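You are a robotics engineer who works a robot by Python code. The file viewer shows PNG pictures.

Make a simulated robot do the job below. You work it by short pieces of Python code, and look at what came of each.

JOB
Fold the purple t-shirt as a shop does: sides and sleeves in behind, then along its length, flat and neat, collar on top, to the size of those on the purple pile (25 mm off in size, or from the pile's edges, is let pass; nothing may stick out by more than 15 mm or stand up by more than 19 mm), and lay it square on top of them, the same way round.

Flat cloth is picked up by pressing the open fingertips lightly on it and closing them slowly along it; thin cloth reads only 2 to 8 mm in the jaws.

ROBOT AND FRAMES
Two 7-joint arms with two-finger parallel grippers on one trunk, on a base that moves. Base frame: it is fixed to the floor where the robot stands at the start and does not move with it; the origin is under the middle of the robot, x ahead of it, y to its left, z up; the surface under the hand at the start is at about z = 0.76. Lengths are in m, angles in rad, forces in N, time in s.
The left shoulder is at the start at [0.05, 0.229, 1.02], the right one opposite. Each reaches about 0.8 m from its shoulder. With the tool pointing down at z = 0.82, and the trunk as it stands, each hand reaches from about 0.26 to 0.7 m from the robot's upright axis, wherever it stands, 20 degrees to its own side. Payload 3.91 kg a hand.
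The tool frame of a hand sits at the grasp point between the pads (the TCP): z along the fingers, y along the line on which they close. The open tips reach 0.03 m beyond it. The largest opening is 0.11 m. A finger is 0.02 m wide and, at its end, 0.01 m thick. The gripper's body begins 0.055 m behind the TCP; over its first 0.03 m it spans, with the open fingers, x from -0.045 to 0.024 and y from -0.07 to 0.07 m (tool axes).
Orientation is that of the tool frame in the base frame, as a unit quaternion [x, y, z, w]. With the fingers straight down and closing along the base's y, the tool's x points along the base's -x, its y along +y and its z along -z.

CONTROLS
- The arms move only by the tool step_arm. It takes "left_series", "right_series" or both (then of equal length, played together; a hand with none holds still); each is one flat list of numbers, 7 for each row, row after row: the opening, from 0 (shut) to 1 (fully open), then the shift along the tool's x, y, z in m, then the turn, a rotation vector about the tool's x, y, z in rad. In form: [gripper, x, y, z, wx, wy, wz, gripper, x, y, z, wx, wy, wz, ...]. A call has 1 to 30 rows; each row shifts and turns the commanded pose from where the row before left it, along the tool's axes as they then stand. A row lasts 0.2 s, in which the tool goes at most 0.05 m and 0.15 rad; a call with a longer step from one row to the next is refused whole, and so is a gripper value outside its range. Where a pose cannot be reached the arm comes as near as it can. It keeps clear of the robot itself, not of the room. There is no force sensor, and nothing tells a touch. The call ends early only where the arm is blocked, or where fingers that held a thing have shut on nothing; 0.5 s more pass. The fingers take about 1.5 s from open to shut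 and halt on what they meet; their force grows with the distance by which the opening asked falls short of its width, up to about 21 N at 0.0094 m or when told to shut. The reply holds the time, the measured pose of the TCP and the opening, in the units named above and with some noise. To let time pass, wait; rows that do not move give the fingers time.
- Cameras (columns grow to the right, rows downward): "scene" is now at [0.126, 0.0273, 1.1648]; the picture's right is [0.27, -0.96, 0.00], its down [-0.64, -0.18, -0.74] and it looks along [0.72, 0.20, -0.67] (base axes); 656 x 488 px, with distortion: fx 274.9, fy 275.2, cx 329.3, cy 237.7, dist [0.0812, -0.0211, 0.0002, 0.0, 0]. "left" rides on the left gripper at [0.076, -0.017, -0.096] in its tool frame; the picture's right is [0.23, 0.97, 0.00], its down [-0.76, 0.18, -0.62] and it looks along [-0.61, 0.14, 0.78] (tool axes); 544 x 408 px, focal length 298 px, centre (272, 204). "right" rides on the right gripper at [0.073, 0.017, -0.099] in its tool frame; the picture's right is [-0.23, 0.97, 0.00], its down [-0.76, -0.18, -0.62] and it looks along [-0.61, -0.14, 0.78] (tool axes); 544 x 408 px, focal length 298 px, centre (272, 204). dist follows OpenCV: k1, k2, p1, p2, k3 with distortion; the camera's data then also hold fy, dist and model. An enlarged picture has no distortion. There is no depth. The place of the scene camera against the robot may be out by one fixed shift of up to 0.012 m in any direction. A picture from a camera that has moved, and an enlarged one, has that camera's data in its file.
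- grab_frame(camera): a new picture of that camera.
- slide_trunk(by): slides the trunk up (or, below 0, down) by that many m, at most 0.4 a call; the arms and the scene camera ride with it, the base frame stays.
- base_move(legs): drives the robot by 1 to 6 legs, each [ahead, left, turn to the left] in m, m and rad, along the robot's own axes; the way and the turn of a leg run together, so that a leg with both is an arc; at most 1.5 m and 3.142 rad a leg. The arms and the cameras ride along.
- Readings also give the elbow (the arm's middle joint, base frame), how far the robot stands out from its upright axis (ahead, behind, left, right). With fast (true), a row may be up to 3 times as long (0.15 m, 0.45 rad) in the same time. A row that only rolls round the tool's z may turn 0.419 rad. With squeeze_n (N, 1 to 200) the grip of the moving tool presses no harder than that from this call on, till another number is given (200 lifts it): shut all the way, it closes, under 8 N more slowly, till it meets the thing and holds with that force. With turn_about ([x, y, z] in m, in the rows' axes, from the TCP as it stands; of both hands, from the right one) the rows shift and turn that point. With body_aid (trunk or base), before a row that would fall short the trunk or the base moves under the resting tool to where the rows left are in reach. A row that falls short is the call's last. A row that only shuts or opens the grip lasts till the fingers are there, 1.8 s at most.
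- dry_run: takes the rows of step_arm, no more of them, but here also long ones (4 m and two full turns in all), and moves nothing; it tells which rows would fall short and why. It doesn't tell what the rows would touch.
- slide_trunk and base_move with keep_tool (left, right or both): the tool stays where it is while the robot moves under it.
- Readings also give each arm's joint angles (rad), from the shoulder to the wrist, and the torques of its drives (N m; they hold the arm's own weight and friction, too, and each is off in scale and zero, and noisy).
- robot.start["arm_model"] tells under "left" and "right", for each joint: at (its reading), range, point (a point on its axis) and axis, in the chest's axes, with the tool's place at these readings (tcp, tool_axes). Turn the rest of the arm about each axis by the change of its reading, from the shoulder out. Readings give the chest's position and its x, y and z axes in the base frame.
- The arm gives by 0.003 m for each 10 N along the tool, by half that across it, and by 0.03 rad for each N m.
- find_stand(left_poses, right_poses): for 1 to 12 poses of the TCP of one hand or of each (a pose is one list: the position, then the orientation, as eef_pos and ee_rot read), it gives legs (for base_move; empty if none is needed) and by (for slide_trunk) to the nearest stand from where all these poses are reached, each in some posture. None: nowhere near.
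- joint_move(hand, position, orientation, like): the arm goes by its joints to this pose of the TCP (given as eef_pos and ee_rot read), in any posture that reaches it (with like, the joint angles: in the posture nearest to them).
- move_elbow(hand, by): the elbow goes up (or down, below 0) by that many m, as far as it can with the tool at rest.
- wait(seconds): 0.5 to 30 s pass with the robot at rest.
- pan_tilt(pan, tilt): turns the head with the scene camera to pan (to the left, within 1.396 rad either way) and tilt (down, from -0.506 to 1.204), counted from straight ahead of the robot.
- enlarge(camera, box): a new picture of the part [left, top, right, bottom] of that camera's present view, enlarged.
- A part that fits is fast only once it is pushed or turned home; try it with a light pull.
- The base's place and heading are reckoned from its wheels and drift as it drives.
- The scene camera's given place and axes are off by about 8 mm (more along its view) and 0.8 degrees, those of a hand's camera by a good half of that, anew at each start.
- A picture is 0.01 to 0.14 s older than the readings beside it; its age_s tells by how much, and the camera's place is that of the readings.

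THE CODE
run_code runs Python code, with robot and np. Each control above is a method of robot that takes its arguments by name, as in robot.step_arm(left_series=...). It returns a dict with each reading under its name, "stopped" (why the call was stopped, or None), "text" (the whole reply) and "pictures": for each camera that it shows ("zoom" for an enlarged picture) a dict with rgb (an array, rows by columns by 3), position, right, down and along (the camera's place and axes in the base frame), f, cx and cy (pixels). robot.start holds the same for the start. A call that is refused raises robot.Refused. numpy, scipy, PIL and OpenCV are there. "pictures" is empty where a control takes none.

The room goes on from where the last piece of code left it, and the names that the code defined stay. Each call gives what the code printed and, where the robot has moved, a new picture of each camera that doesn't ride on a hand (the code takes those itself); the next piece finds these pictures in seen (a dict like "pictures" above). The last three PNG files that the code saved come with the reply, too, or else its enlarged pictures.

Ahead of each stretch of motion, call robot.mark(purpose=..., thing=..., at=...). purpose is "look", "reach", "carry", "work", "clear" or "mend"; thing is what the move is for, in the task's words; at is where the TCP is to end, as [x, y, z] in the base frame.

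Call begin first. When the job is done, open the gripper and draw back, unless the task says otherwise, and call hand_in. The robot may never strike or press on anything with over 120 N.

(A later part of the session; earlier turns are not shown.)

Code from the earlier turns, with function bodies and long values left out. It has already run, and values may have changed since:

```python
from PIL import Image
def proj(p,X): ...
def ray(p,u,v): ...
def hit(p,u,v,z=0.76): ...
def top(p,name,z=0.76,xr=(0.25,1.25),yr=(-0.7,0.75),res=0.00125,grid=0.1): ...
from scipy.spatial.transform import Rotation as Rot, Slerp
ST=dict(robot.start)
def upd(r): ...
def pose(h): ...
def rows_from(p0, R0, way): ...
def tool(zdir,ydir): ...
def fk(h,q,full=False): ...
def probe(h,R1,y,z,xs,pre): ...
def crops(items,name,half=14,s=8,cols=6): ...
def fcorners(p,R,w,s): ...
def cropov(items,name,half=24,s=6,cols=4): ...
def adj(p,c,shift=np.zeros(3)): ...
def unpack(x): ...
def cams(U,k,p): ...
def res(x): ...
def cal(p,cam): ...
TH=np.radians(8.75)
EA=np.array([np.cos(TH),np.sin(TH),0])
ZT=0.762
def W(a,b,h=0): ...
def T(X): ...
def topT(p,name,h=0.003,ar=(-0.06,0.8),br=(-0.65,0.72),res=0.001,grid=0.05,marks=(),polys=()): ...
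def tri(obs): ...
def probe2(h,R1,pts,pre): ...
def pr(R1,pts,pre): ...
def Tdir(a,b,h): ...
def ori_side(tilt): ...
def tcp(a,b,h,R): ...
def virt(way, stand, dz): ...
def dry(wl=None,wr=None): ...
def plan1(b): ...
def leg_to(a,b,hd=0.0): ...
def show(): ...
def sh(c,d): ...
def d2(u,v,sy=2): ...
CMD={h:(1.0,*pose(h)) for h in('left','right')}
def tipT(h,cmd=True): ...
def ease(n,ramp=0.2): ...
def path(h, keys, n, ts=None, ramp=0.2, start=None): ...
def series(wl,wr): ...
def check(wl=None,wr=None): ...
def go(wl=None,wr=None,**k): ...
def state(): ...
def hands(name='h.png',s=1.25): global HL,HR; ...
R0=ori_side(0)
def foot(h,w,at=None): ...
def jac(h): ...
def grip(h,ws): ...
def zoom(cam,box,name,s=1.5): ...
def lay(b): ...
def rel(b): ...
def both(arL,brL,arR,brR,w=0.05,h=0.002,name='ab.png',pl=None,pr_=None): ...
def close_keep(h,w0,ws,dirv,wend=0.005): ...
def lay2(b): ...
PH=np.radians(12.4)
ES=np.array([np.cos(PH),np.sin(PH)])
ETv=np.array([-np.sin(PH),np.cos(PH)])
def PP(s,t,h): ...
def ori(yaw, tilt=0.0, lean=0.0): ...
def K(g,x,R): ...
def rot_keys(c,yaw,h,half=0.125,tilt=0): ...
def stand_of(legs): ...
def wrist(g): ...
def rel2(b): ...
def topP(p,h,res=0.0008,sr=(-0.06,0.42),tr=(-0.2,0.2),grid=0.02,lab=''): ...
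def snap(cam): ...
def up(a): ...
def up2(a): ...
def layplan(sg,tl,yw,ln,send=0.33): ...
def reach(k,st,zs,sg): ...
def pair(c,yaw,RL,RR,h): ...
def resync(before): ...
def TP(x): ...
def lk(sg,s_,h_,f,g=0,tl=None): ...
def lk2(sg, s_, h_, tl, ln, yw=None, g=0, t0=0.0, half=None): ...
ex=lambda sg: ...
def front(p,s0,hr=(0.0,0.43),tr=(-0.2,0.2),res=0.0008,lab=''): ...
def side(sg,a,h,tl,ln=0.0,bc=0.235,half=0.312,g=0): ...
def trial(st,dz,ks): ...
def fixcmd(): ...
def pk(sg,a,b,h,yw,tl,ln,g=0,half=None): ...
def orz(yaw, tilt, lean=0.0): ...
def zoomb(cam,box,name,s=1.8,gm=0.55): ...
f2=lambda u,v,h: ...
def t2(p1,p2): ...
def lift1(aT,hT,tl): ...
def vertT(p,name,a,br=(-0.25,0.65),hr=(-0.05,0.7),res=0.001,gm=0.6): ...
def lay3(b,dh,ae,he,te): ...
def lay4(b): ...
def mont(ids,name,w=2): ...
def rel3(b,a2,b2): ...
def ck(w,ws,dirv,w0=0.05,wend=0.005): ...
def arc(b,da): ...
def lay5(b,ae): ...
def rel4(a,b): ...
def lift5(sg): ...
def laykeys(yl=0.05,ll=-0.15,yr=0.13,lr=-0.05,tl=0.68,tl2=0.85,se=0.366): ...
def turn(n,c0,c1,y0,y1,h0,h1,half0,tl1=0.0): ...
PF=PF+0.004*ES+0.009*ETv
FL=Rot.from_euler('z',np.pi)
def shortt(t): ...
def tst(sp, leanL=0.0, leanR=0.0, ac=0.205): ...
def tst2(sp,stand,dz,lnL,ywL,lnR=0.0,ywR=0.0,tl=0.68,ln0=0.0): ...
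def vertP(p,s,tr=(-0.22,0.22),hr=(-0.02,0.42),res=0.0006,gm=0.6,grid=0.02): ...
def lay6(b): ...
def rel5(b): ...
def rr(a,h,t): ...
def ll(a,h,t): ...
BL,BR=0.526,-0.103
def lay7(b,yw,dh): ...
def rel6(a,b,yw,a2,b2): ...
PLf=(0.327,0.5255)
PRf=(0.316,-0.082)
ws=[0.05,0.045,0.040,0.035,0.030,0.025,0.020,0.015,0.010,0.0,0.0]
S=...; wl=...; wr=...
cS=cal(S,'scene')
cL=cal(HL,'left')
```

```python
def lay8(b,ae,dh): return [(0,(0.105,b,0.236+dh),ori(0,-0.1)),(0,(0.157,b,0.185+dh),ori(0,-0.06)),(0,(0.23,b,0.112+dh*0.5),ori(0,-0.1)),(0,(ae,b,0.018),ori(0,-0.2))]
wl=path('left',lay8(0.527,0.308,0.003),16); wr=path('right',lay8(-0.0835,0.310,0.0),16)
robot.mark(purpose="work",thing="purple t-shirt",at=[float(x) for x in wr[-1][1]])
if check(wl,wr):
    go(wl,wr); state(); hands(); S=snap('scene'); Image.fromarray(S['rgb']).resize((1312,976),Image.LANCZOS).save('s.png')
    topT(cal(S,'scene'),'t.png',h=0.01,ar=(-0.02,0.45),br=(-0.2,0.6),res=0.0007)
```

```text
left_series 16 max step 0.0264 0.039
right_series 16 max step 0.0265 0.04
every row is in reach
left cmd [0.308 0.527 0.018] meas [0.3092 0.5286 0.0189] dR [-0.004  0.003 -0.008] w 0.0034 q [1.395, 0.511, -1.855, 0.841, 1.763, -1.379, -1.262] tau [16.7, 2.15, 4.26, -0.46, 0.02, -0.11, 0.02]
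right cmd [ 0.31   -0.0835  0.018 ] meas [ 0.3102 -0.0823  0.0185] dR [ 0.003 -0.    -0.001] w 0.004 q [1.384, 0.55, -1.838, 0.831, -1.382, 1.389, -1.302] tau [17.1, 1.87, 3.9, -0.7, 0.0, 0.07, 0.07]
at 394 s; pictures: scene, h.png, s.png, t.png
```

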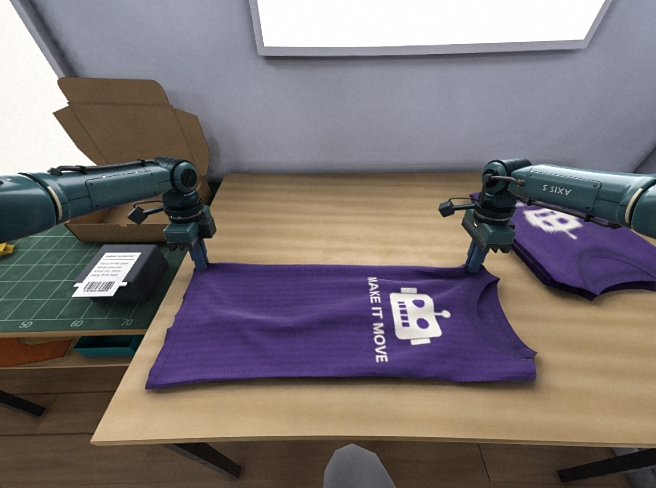

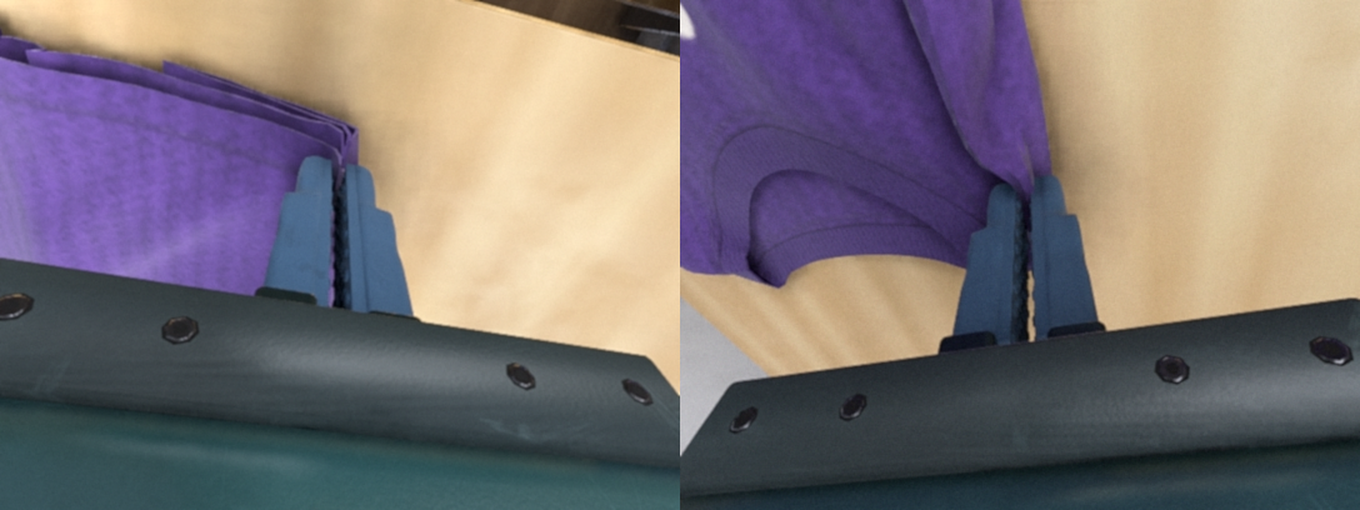

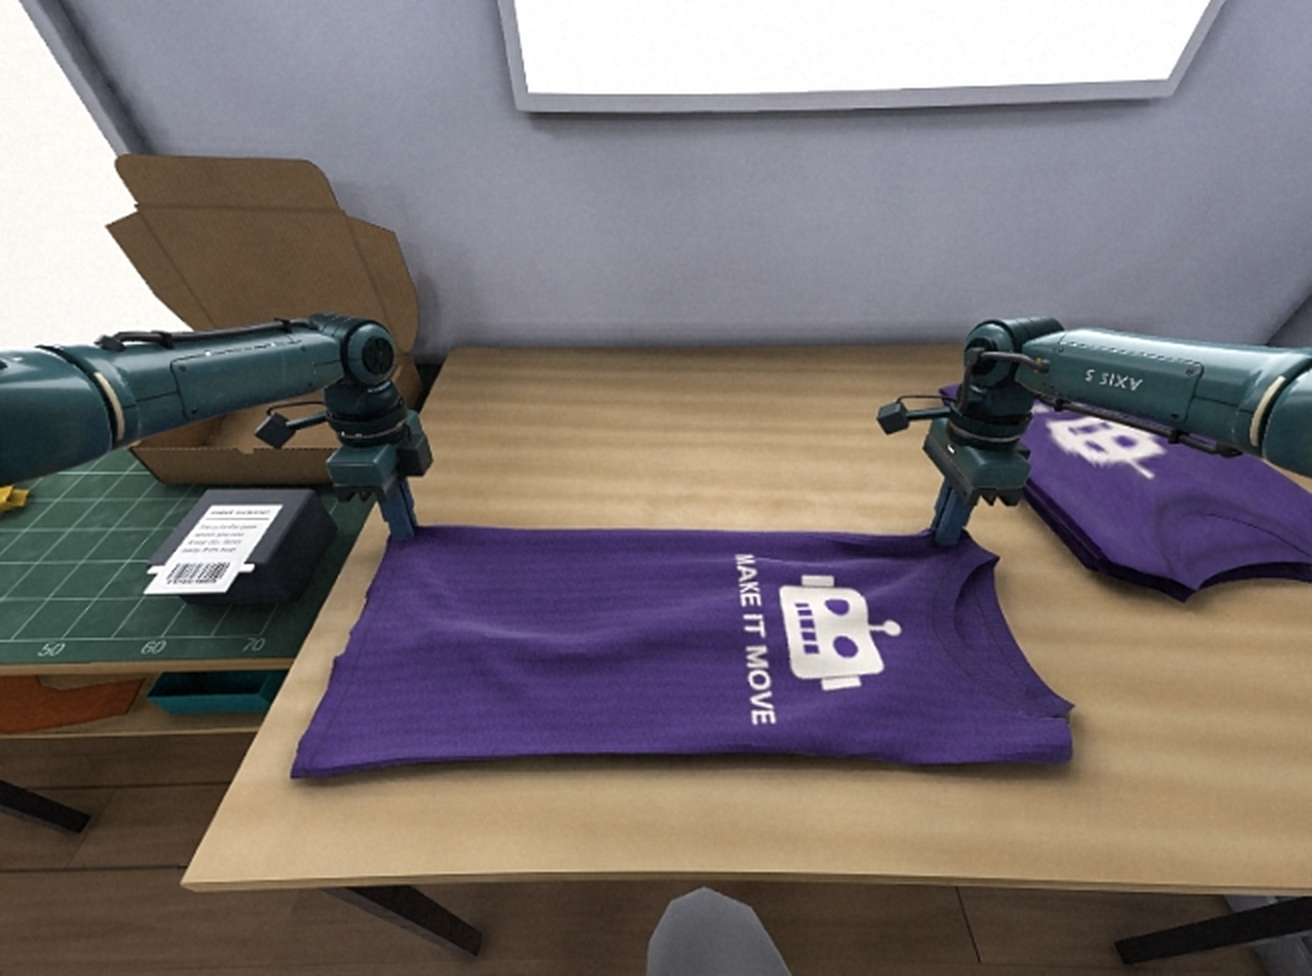

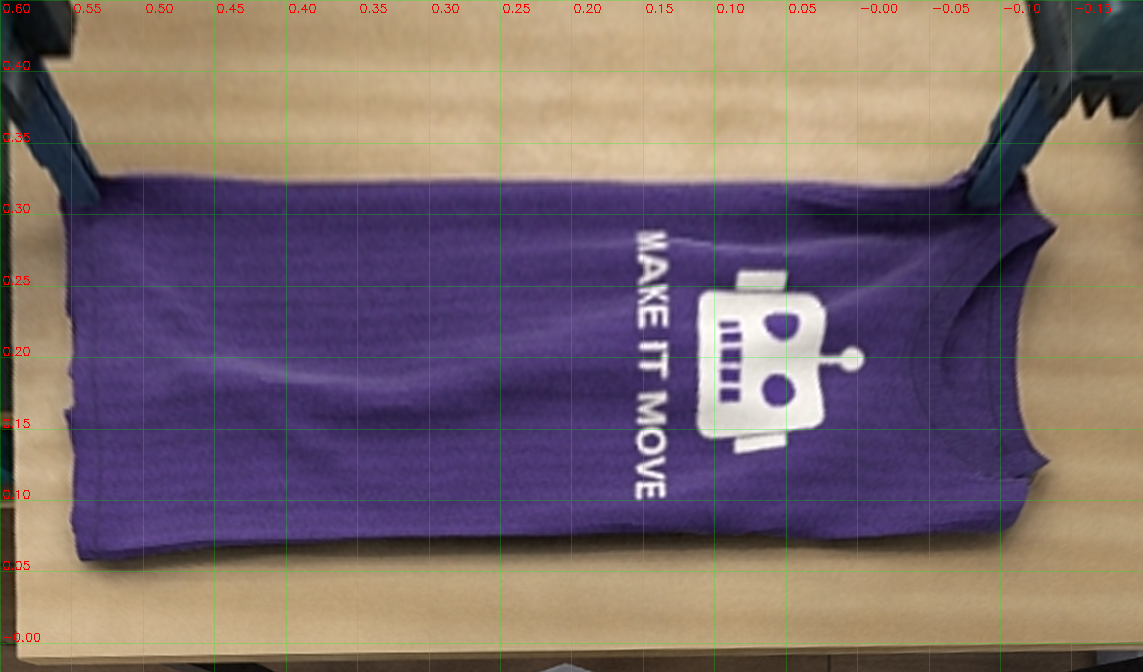

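```python
STAND2=(-0.156,-0.097,-0.12); ZC=1.045; DZ=ZC-ST['chest position'][2]; print(DZ)
def here(): x,y,th=ST['robot x, y, heading']; p=T(np.r_[x,y,0]); return (p[0],p[1],th-TH)
def two(c,yw,h,sp,tl=0.0,lnL=0.0,lnR=0.0,ywL=0.0,ywR=0.0,g=0):
    # lnL, lnR > 0: fingers point to the left of the closing direction
    l=np.array([-np.sin(yw),np.cos(yw)]); c=np.array(c[:2])
    return (g,(*(c+sp/2*l),h),ori(yw+ywL,tl,lnL)),(g,(*(c-sp/2*l),h),ori(yw+ywR,tl,lnR)*FL)
def KK(seq): return [K(*k[0]) for k in seq],[K(*k[1]) for k in seq]
def carry_pose(s0=-0.03,h=0.36):
    g=virt([K(0,PP(s0,0,h),ori(PH))],STAND2,0)[0]; return T(g[1])[:2],PH-STAND2[2]+here()[2]
cc,yc=carry_pose(); print(cc,yc)
def seqs(sp,ln,ac=0.199,lf=-0.2):
    s1=[two((ac,0.23),np.pi/2,0.06,sp,0,-ln,ln),two((ac,0.23),np.pi/2,0.002,sp,0,-ln,ln),two((ac,0.09),np.pi/2,0.18,sp+0.008,0,-ln-0.05,ln-0.05),two((ac,0.06),np.pi/2,0.33,sp+0.008,0,-ln-0.1,ln-0.1)]
    for x in (0.33,0.66,1): s1.append(two(np.array([ac,0.06])*(1-x)+cc*x,np.pi/2*(1-x)+yc*x,0.36,sp+0.008,0.12*x,-ln-0.1,ln-0.1*(1-x)))
    s2=[two(PP(s_,0,0),PH,h_,sp+0.008,0.68*f,(-ln-0.1)*(1-min(f,1))+lf*min(f,1),ln*(1-min(f,1)),-0.15*min(f,1)) for s_,h_,f in [(0.05,0.278,0.33),(0.13,0.213,0.55),(0.22,0.143,0.8),(0.337,0.062,1.0),(0.37,0.066,1.2)]]
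    return s1,s2
for sp,ln in [(0.126,0),(0.116,0),(0.116,0.06),(0.106,0.08)]:
    s1,s2=seqs(sp,ln); a,b=KK(s1); c,d=KK(s2)
    pre=([K(0,(0.25,0.45,0.15),ori(0.6)),K(0,(0.16,0.35,0.15),ori(1.3))],[K(0,(0.3,-0.02,0.15),ori(-0.6)),K(0,(0.28,0.1,0.15),ori(-1.3))])
    print(sp,ln,shortt(dry(virt(pre[0]+a,here(),DZ)+virt(c,STAND2,DZ),virt(pre[1]+b,here(),DZ)+virt(d,STAND2,DZ))))
```

```text
-0.1149
[0.17389533 0.00230518] 0.348704517697793
0.126 0 ['every row is in reach']
0.116 0 ["left hand would fall short: row 7, 8, 14 (row 7: the arm would meet the robot's body; short by 0.01 m and 0.14 rad"]
0.116 0.06 ['left hand would fall short: row 14 (row 14: the arm is stretched; short by 0.017 m and 0.07 rad']
0.106 0.08 ['left hand would fall short: row 14 (row 14: the arm is stretched; short by 0.031 m and 0.14 rad']
at 394 s; pictures: scene
```

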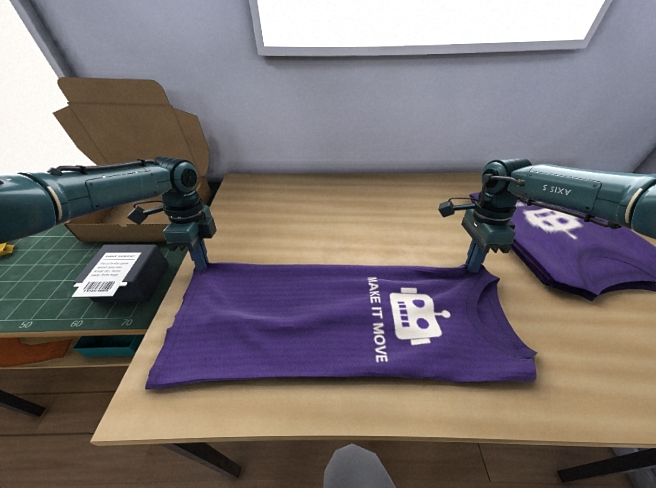

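```python
def seqs(sp,lL,lR,ac=0.199,lf=-0.2,ywL=-0.15,tl=0.68):
    s1=[two((ac,0.23),np.pi/2,0.06,sp,0,lL,lR),two((ac,0.23),np.pi/2,0.002,sp,0,lL,lR),two((ac,0.09),np.pi/2,0.18,sp+0.008,0,lL,lR),two((ac,0.06),np.pi/2,0.33,sp+0.008,0,lL,lR)]
    for x in (0.33,0.66,1): s1.append(two(np.array([ac,0.06])*(1-x)+cc*x,np.pi/2*(1-x)+yc*x,0.36,sp+0.008,0.12*x,lL,lR))
    s2=[two(PP(s_,0,0),PH,h_,sp+0.008,tl*f,lL*(1-min(f,1))+lf*min(f,1),lR*(1-min(f,1)),ywL*min(f,1)) for s_,h_,f in [(0.05,0.278,0.33),(0.13,0.213,0.55),(0.22,0.143,0.8),(0.337,0.062,1.0),(0.37,0.066,1.25)]]
    return s1,s2
for hd in (-0.12,-0.15):
  STAND2=(-0.156,-0.1,hd); cc,yc=carry_pose()
  for sp,lL,lR in [(0.12,-0.08,0.0),(0.12,-0.1,0.03),(0.114,-0.1,0.05)]:
    s1,s2=seqs(sp,lL,lR,lf=-0.25,ywL=-0.2); a,b=KK(s1); c,d=KK(s2)
    print(hd,sp,lL,lR,shortt(dry(virt(pre[0]+a,here(),DZ)+virt(c,STAND2,DZ),virt(pre[1]+b,here(),DZ)+virt(d,STAND2,DZ))))
```

```text
-0.12 0.12 -0.08 0.0 ["left hand would fall short: row 7, 8 (row 7: the arm would meet the robot's body; short by 0.018 m and 0.244 rad; another posture of the arm reaches the last pose"]
-0.12 0.12 -0.1 0.03 ['every row is in reach']
-0.12 0.114 -0.1 0.05 ["left hand would fall short: row 7 (row 7: the arm would meet the robot's body; short by 0.01 m and 0.14 rad; another posture of the arm reaches the last pose"]
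-0.15 0.12 -0.08 0.0 ['right hand would fall short: row 14 (row 14: the arm is stretched; short by 0.011 m and 0.052 rad']
-0.15 0.12 -0.1 0.03 ['right hand would fall short: row 14 (row 14: the arm is stretched; short by 0.009 m and 0.035 rad']
-0.15 0.114 -0.1 0.05 ['right hand would fall short: row 14 (row 14: the arm is stretched; short by 0.008 m and 0.035 rad']
at 394 s; pictures: scene
```

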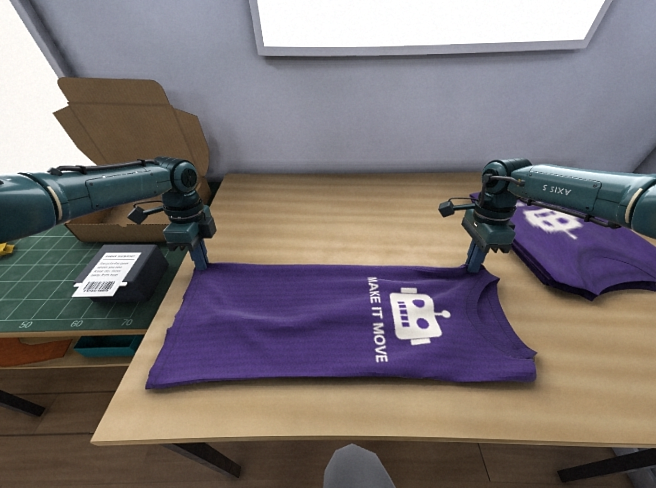

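```python
STAND2=(-0.156,-0.1,-0.13); cc,yc=carry_pose(); SP=0.12; lL,lR=-0.11,0.05
hv=two((0.199,0.23),np.pi/2,0.05-DZ,SP,0,lL,lR,g=0.062)
ts=[0.1,0.2,0.29,0.40,0.72,1]
wl=path('left',rel4(0.308,0.527)+[(0.062,(0.22,0.40,0.13),ori(0.8)),hv[0]],28,ts=ts,ramp=0.1)
wr=path('right',rel4(0.310,-0.0835)+[(0.062,(0.31,0.07,0.13),ori(-0.8)),hv[1]],28,ts=ts,ramp=0.1)
robot.mark(purpose="reach",thing="purple t-shirt",at=[float(x) for x in tcp(0.139,0.23,0.05,hv[0][2])])
if check(wl,wr):
    go(wl,wr)
    S=snap('scene'); topT(cal(S,'scene'),'t.png',h=0.01,ar=(-0.02,0.45),br=(-0.2,0.6),res=0.0007)
    bef=(list(ST['robot x, y, heading']),ST['chest position'][2]); m0={h:pose(h)[0]-CMD[h][1] for h in CMD}
    r=upd(robot.slide_trunk(by=float(DZ))); print(r['stopped'],r['chest position'],r['stands out']); resync(bef)
    d=np.mean([pose(h)[0]-CMD[h][1]-m0[h] for h in CMD],axis=0); print('d',d.round(4))
    for h in CMD: CMD[h]=(CMD[h][0],CMD[h][1]+d,CMD[h][2])
    state(); hands()
    both((0.04,0.26),(0.12,0.34),(0.14,0.36),(0.12,0.34),w=0.062,h=0.01)
```

```text
left_series 28 max step 0.0293 0.107
right_series 28 max step 0.0263 0.106
every row is in reach
None [0.1355, 0.0978, 1.0439] [0.6, 0.3, 0.35, 0.32]
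d [0.0001 0.     0.0013]
left cmd [0.1391 0.23   0.0511] meas [0.1411 0.2311 0.0499] dR [-0.004  0.001  0.001] w 0.0629 q [1.805, 0.253, -1.847, 1.906, 1.609, -1.304, 1.621] tau [12.16, 1.05, 6.06, -0.99, -0.08, 0.08, 0.0]
right cmd [0.2591 0.23   0.0511] meas [0.2575 0.2301 0.0508] dR [-0.    -0.    -0.008] w 0.0629 q [1.716, 0.152, -1.833, 1.283, -1.318, 1.408, 1.086] tau [16.23, 0.29, 5.24, -1.76, -0.05, -0.13, -0.04]
at 402 s; pictures: scene, t.png, h.png, ab.png
```

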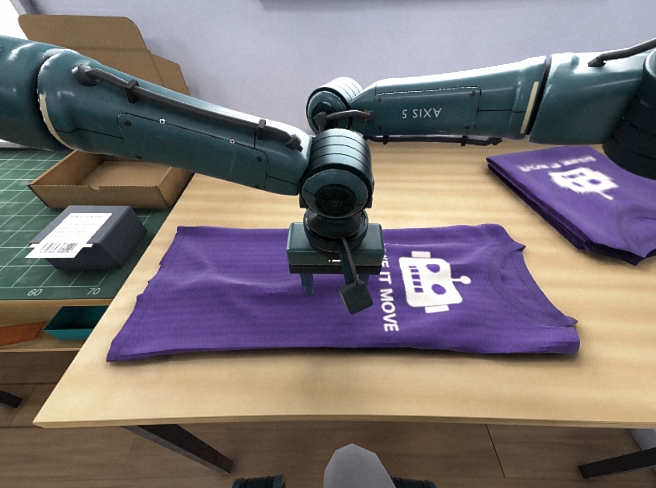

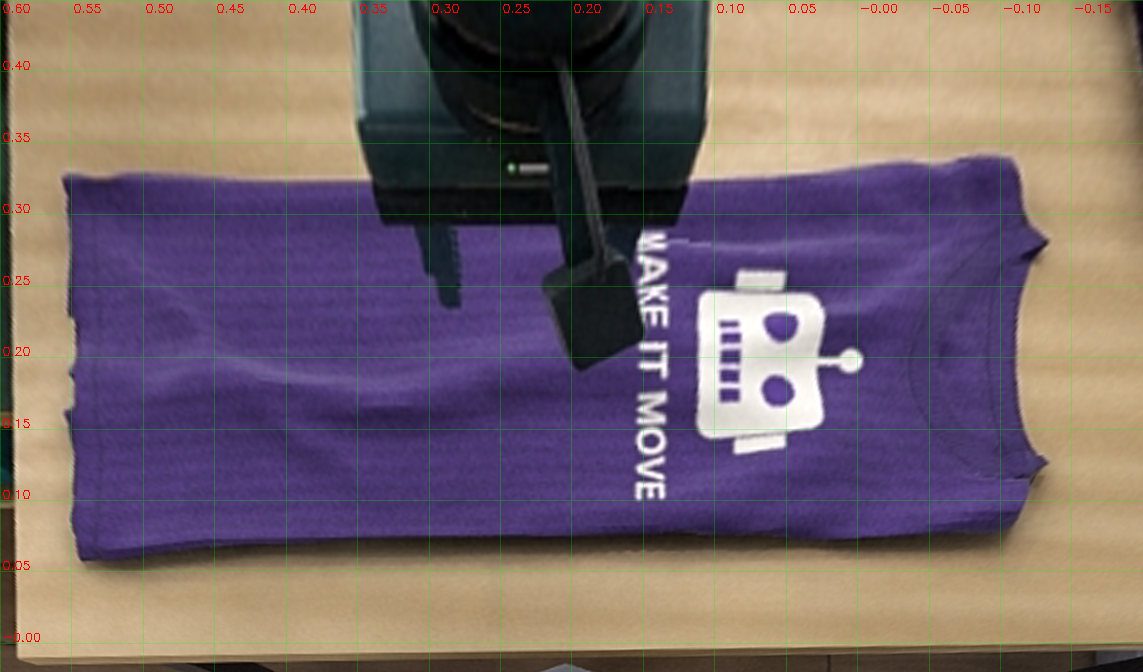

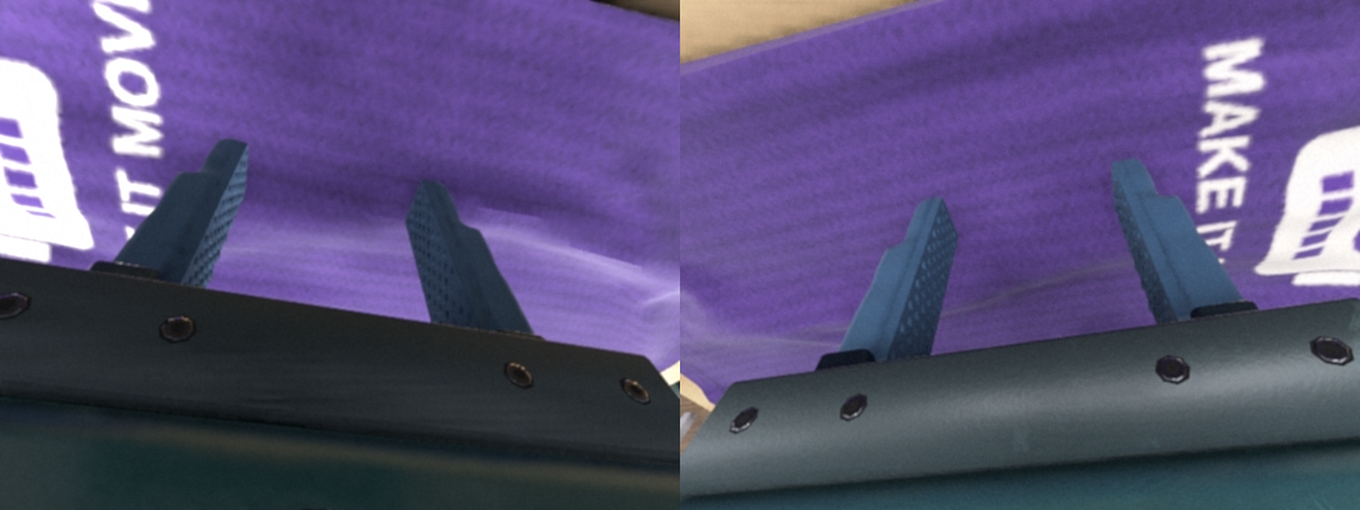

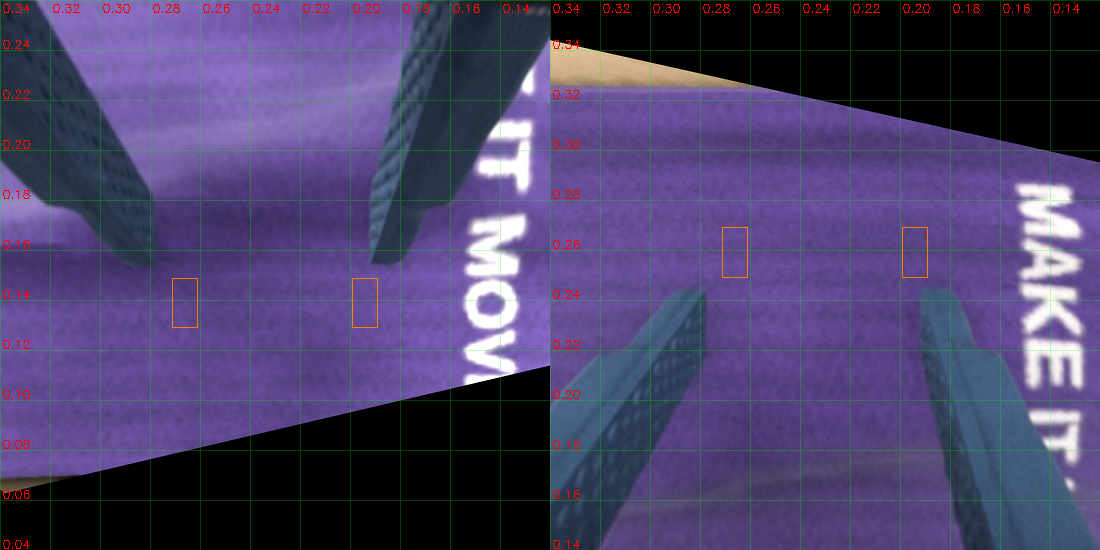

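```python
RLd=CMD['left'][2]; RRd=CMD['right'][2]; Rz=Rot.from_euler('z',0.025)
wl=path('left',[(0.062,(0.138,0.2305,0.003),Rz*RLd)],5); wr=path('right',[(0.062,(0.2605,0.2345,0.0025),Rz*RRd)],5)
wl+=[wl[-1]]; wr+=[wr[-1]]
robot.mark(purpose="reach",thing="purple t-shirt",at=[float(x) for x in wl[-1][1]])
if check(wl,wr): go(wl,wr)
state(); hands(); both((0.06,0.24),(0.10,0.32),(0.16,0.34),(0.10,0.32),w=0.062,h=0.006)
```

```text
left_series 6 max step 0.0112 0.006
right_series 6 max step 0.0113 0.006
every row is in reach
left cmd [0.138  0.2305 0.003 ] meas [0.1406 0.2306 0.005 ] dR [ 0.003 -0.008  0.001] w 0.0617 q [1.719, 0.234, -1.913, 1.895, 1.492, -1.244, 1.684] tau [9.77, 0.73, 3.52, -0.11, 0.17, 0.0, -0.04]
right cmd [0.2605 0.2345 0.0025] meas [0.2588 0.2348 0.0049] dR [-0.     0.008 -0.004] w 0.0614 q [1.637, 0.124, -1.871, 1.25, -1.372, 1.337, 1.063] tau [13.38, 0.4, 3.21, -0.32, -0.03, -0.03, 0.0]
at 404 s; pictures: scene, h.png, ab.png
```

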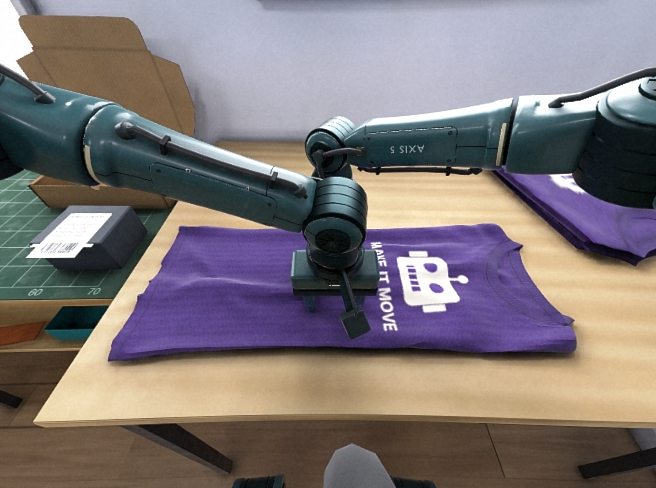

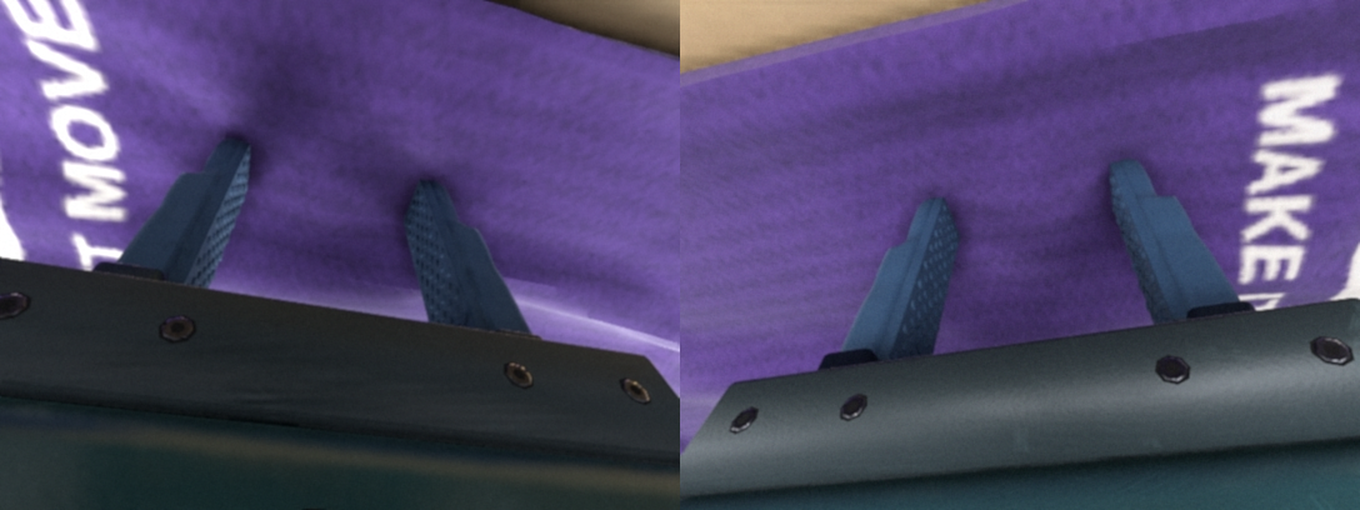

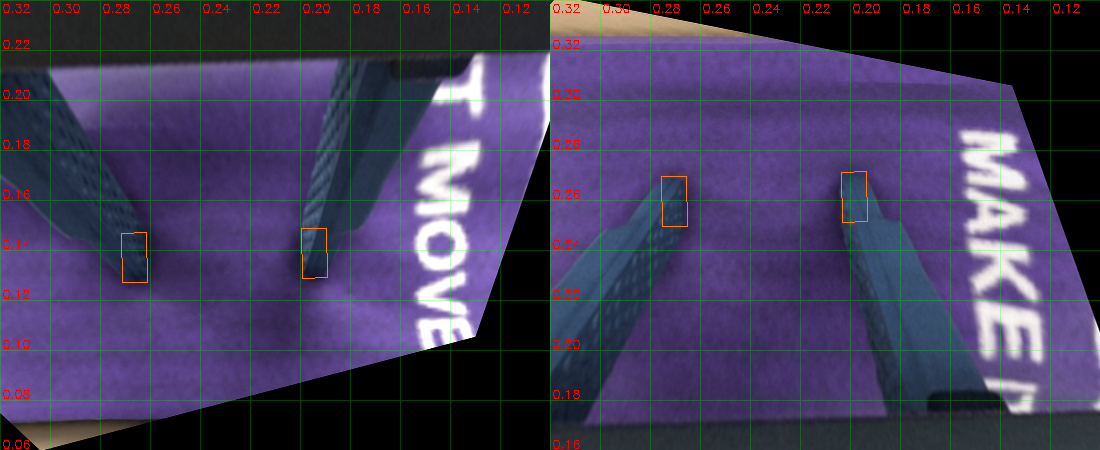

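```python
ws=[0.057,0.052,0.047,0.042,0.037,0.032,0.027,0.022,0.017,0.012,0.0,0.0]
go(grip('left',ws),grip('right',ws)); state(); hands()
S=snap('scene'); topT(cal(S,'scene'),'t.png',h=0.01,ar=(-0.02,0.45),br=(-0.2,0.6),res=0.0007)
```

```text
left cmd [0.138  0.2305 0.003 ] meas [0.1409 0.2301 0.0052] dR [ 0.    -0.007  0.001] w 0.0071 q [1.719, 0.232, -1.909, 1.892, 1.492, -1.248, 1.682] tau [9.81, 1.57, 3.16, 0.06, 0.19, -0.36, -0.04]
right cmd [0.2605 0.2345 0.0025] meas [0.259  0.2351 0.005 ] dR [-0.004  0.005 -0.004] w 0.0077 q [1.637, 0.119, -1.871, 1.243, -1.372, 1.342, 1.063] tau [12.88, 0.08, 3.29, -0.7, 0.0, -0.18, 0.05]
at 413 s; pictures: scene, h.png, t.png
```

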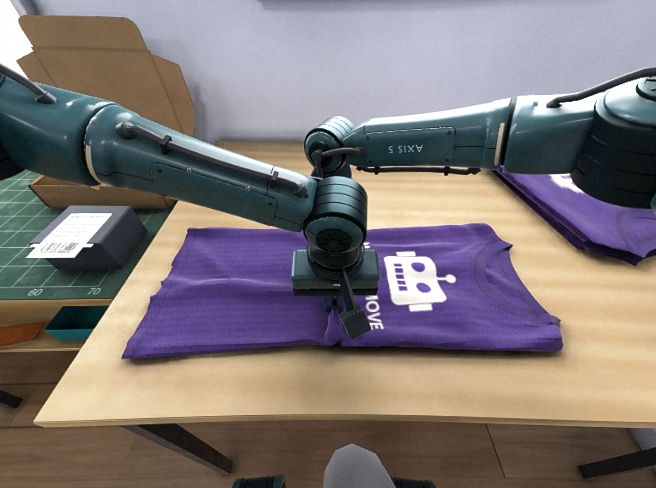

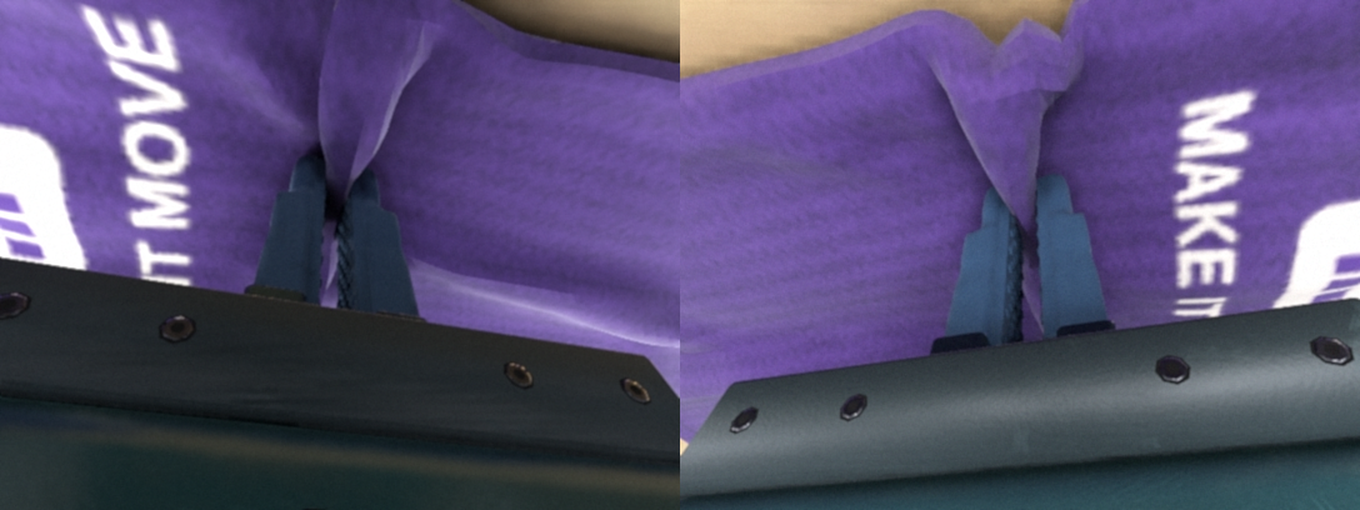

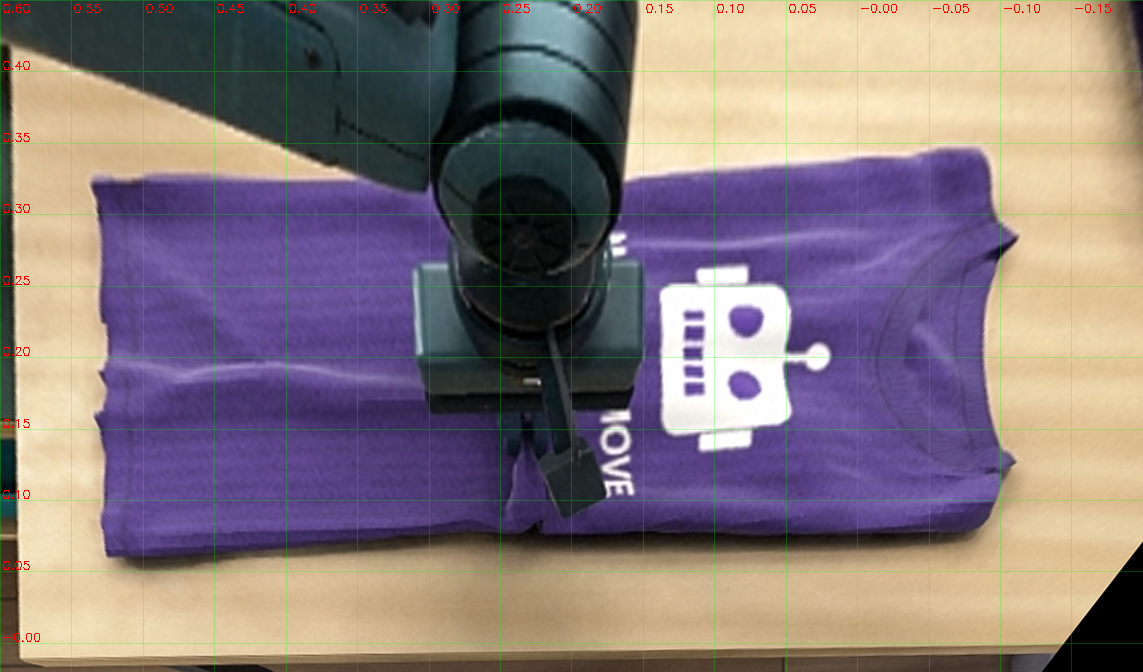

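```python
SP2=0.128; y0=np.pi/2+0.025; ac=0.1993
s1=[two((ac,0.195),y0,0.06,SP2-0.002,0,lL,lR),two((ac,0.09),y0,0.18,SP2,0,lL,lR),two((ac,0.075),y0,0.275,SP2,0,lL,lR),two((ac,0.075),y0-0.05,0.35,SP2,0.0,lL,lR)]
for x in (0.25,0.5,0.75,1): s1.append(two(np.array([ac,0.075])*(1-x)+cc*x,(y0-0.05)*(1-x)+yc*x,0.35+0.012*min(1,2*x),SP2,0.12*x,lL,lR))
ts=[0.12,0.33,0.45,0.56,0.67,0.78,0.89,1.0]
wl=path('left',[k[0] for k in s1],30,ts=ts,ramp=0.12); wr=path('right',[k[1] for k in s1],30,ts=ts,ramp=0.12)
print([round(float(np.linalg.norm((a[1]+a[2].apply([0,0,.03]))-(b[1]+b[2].apply([0,0,.03])))),4) for a,b in zip(wl,wr)][::2])
ok=check(wl,wr)
```

```text
[0.1229, 0.1247, 0.1262, 0.1272, 0.1279, 0.128, 0.128, 0.128, 0.1279, 0.1277, 0.1278, 0.1281, 0.1279, 0.1281, 0.128]
left_series 30 max step 0.0315 0.099
right_series 30 max step 0.0315 0.099
every row is in reach
at 413 s; pictures: scene
```

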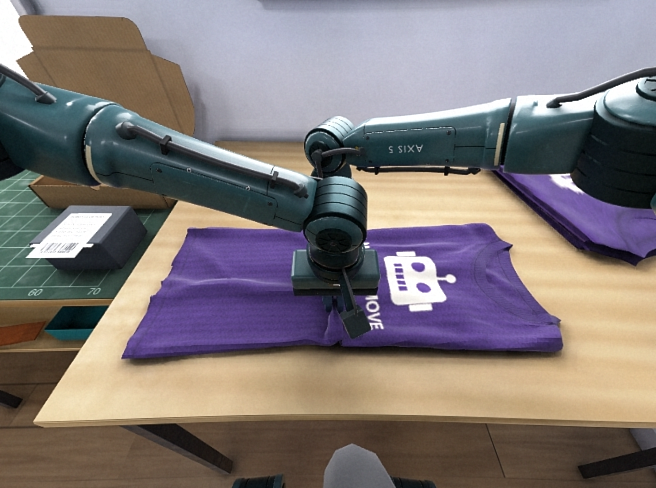

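```python
robot.mark(purpose="carry",thing="purple t-shirt",at=[float(x) for x in W(*PP(-0.03,0.064,0.39))])
r=upd(robot.pan_tilt(pan=-0.4,tilt=0.72))
r=go(wl,wr); state()
if not r['stopped'] and min(ST['left_gripper_width'],ST['right_gripper_width'])>0.004:
    S0=snap('scene')
    bef=(list(ST['robot x, y, heading']),ST['chest position'][2]); m0={h:pose(h)[0]-CMD[h][1] for h in CMD}
    leg=leg_to(*STAND2); print(leg)
    r=upd(robot.base_move(legs=[leg])); print(r['stopped'],r['robot x, y, heading'],r['chest position'],r['stands out'])
    resync(bef)
    d=np.mean([pose(h)[0]-CMD[h][1]-m0[h] for h in CMD],axis=0); print('d',d.round(4))
    for h in CMD: CMD[h]=(CMD[h][0],CMD[h][1]+d,CMD[h][2])
    state(); print(here()); S=snap('scene'); hands()
    Image.fromarray(np.hstack([S0['rgb'],S['rgb']])).save('s.png')
    Image.fromarray(np.hstack([topP(cal(S,'scene'),0.035,lab='scene'),topP(cal(HL,'left'),0.035,lab='left'),topP(cal(HR,'right'),0.035,lab='right')])).save('p.png')
```

```text
left cmd [0.1532 0.0694 0.362 ] meas [0.1558 0.0683 0.3586] dR [-0.008  0.004 -0.005] w 0.0065 q [2.238, -0.319, -1.401, 0.841, 1.965, -1.826, 0.049] tau [10.97, 7.22, 4.37, -2.04, -0.13, -0.16, -0.12]
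right cmd [ 0.1982 -0.0505  0.362 ] meas [ 0.1974 -0.0504  0.3615] dR [ 0.002  0.001 -0.006] w 0.0074 q [2.58, 0.827, -2.063, 1.484, -0.935, 1.794, 1.815] tau [10.81, -4.7, 4.45, -3.47, -0.34, -0.09, -0.03]
[0.10544476765573364, -0.32348532982250755, -0.1422836904504962]
None [0.2686, -0.2101, 0.028] [0.2671, -0.2097, 1.0433] [0.49, 0.3, 0.3, 0.52]
d [-0.0018  0.0014 -0.    ]
left cmd [ 0.2115 -0.3057  0.3621] meas [ 0.2138 -0.3072  0.3587] dR [-0.007  0.003 -0.007] w 0.0065 q [2.238, -0.319, -1.401, 0.843, 1.965, -1.826, 0.049] tau [11.38, 7.28, 4.15, -1.97, -0.05, -0.15, -0.07]
right cmd [ 0.2396 -0.4306  0.3621] meas [ 0.2391 -0.4302  0.3615] dR [ 0.001  0.    -0.011] w 0.0074 q [2.58, 0.827, -2.063, 1.482, -0.934, 1.794, 1.813] tau [11.6, -4.79, 4.61, -3.36, -0.32, -0.07, 0.02]
(np.float64(-0.1568935384589051), np.float64(-0.09539453588242529), np.float64(-0.12471630954950383))
at 425 s; pictures: scene, h.png, s.png, p.png
```

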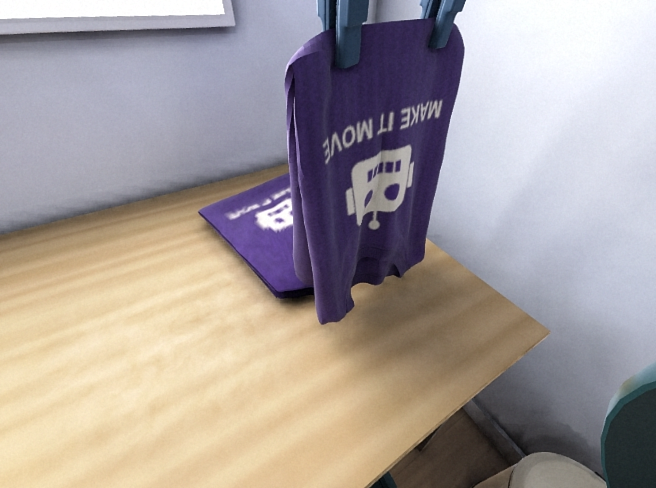

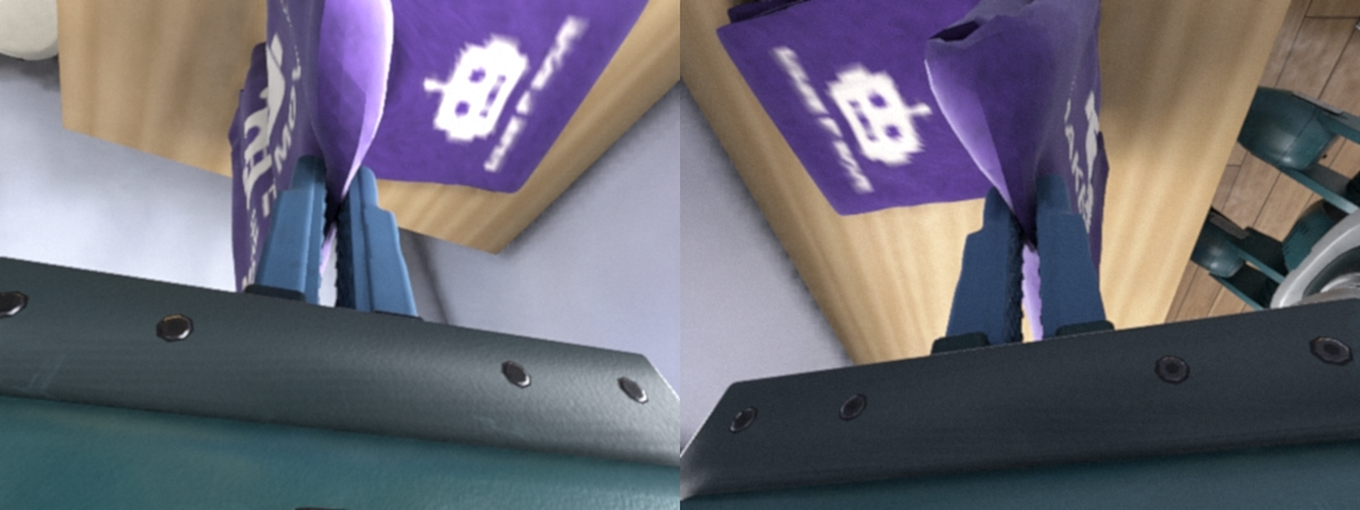

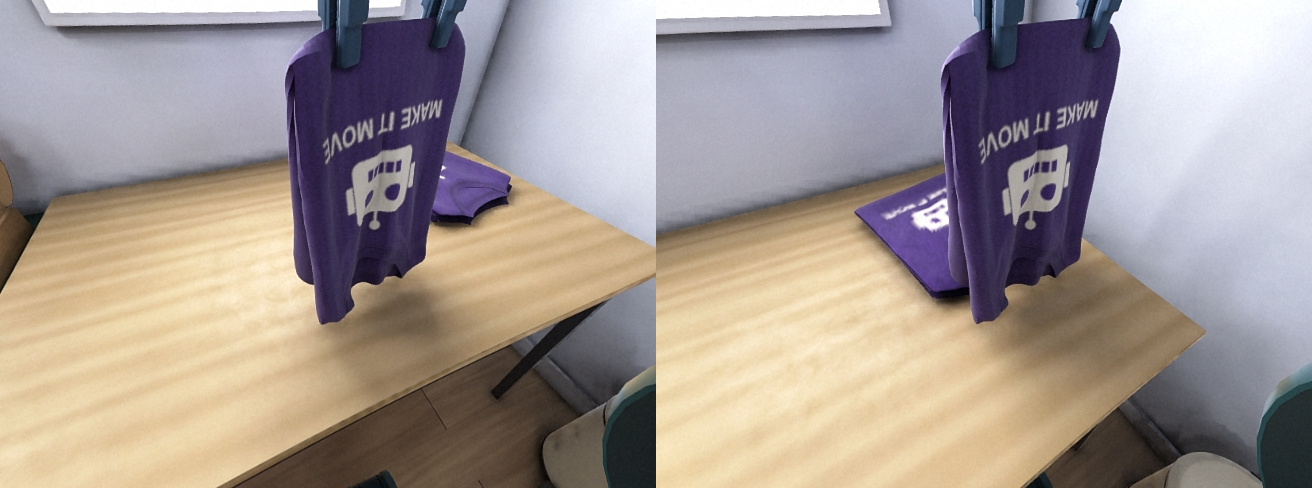

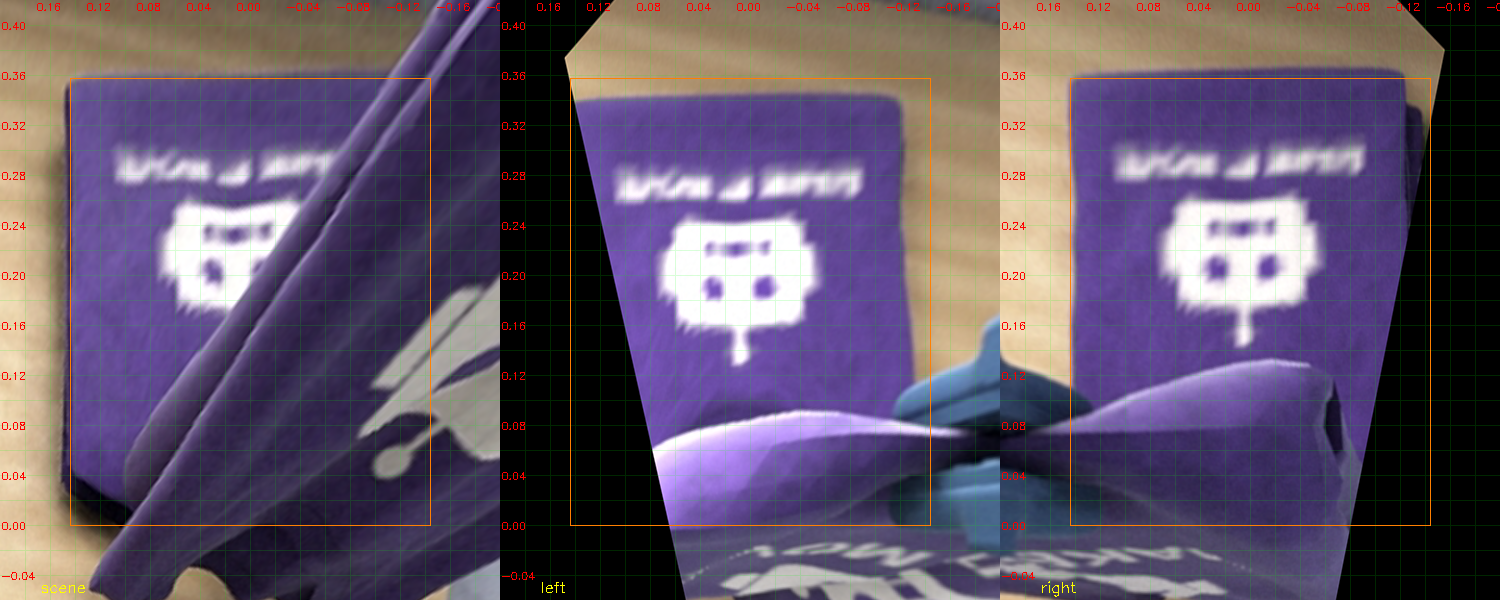

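```python
PF=PF+0.003*ES+0.008*ETv
print([TP(tipT(h)).round(3) for h in ('left','right')])
def lp(s_,h_,f,t0=0.0,tl=None,g=0,sp=None,yw=0.0):
    m=min(f,1); return two(PP(s_,t0,0),PH+yw,h_,sp or SP2,0.68*f if tl is None else tl,lL*(1-m)-0.22*m,lR*(1-m),-0.17*m,g=g)
kk=[lp(*k) for k in [(-0.012,0.332,0.2),(0.055,0.278,0.33),(0.135,0.212,0.55),(0.225,0.142,0.8),(0.305,0.080,1.0)]]
wl=path('left',[k[0] for k in kk],28); wr=path('right',[k[1] for k in kk],28)
robot.mark(purpose="carry",thing="purple t-shirt",at=[float(x) for x in wl[-1][1]])
if check(wl,wr):
    go(wl,wr); state(); S=snap('scene'); hands()
    Z=zoomb('scene',[190,150,430,330],'z1.png',2.0,0.6); cZ=cal(Z,'scene')
    Image.fromarray(np.hstack([topP(cZ,0.05,lab='scene'),topP(cal(HL,'left'),0.05,lab='left'),topP(cal(HR,'right'),0.05,lab='right')])).save('p.png')
```

```text
[array([-0.033,  0.064,  0.362]), array([-0.032, -0.064,  0.362])]
left_series 28 max step 0.019 0.029
right_series 28 max step 0.0186 0.027
every row is in reach
left cmd [ 0.5413 -0.2336  0.08  ] meas [ 0.5449 -0.2317  0.0781] dR [-0.005  0.008 -0.01 ] w 0.0062 q [1.621, -0.098, -1.873, 0.754, 1.283, -0.881, -0.401] tau [17.55, 2.19, 3.99, -1.94, -0.57, 0.06, -0.04]
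right cmd [ 0.5688 -0.3586  0.08  ] meas [ 0.5683 -0.3552  0.0796] dR [ 0.001 -0.006 -0.011] w 0.0074 q [1.693, 0.344, -2.025, 0.831, -1.271, 0.674, 1.674] tau [19.13, 0.96, 3.94, -3.21, -0.35, -0.79, 0.08]
at 432 s; pictures: scene, h.png, z1.png, p.png
```

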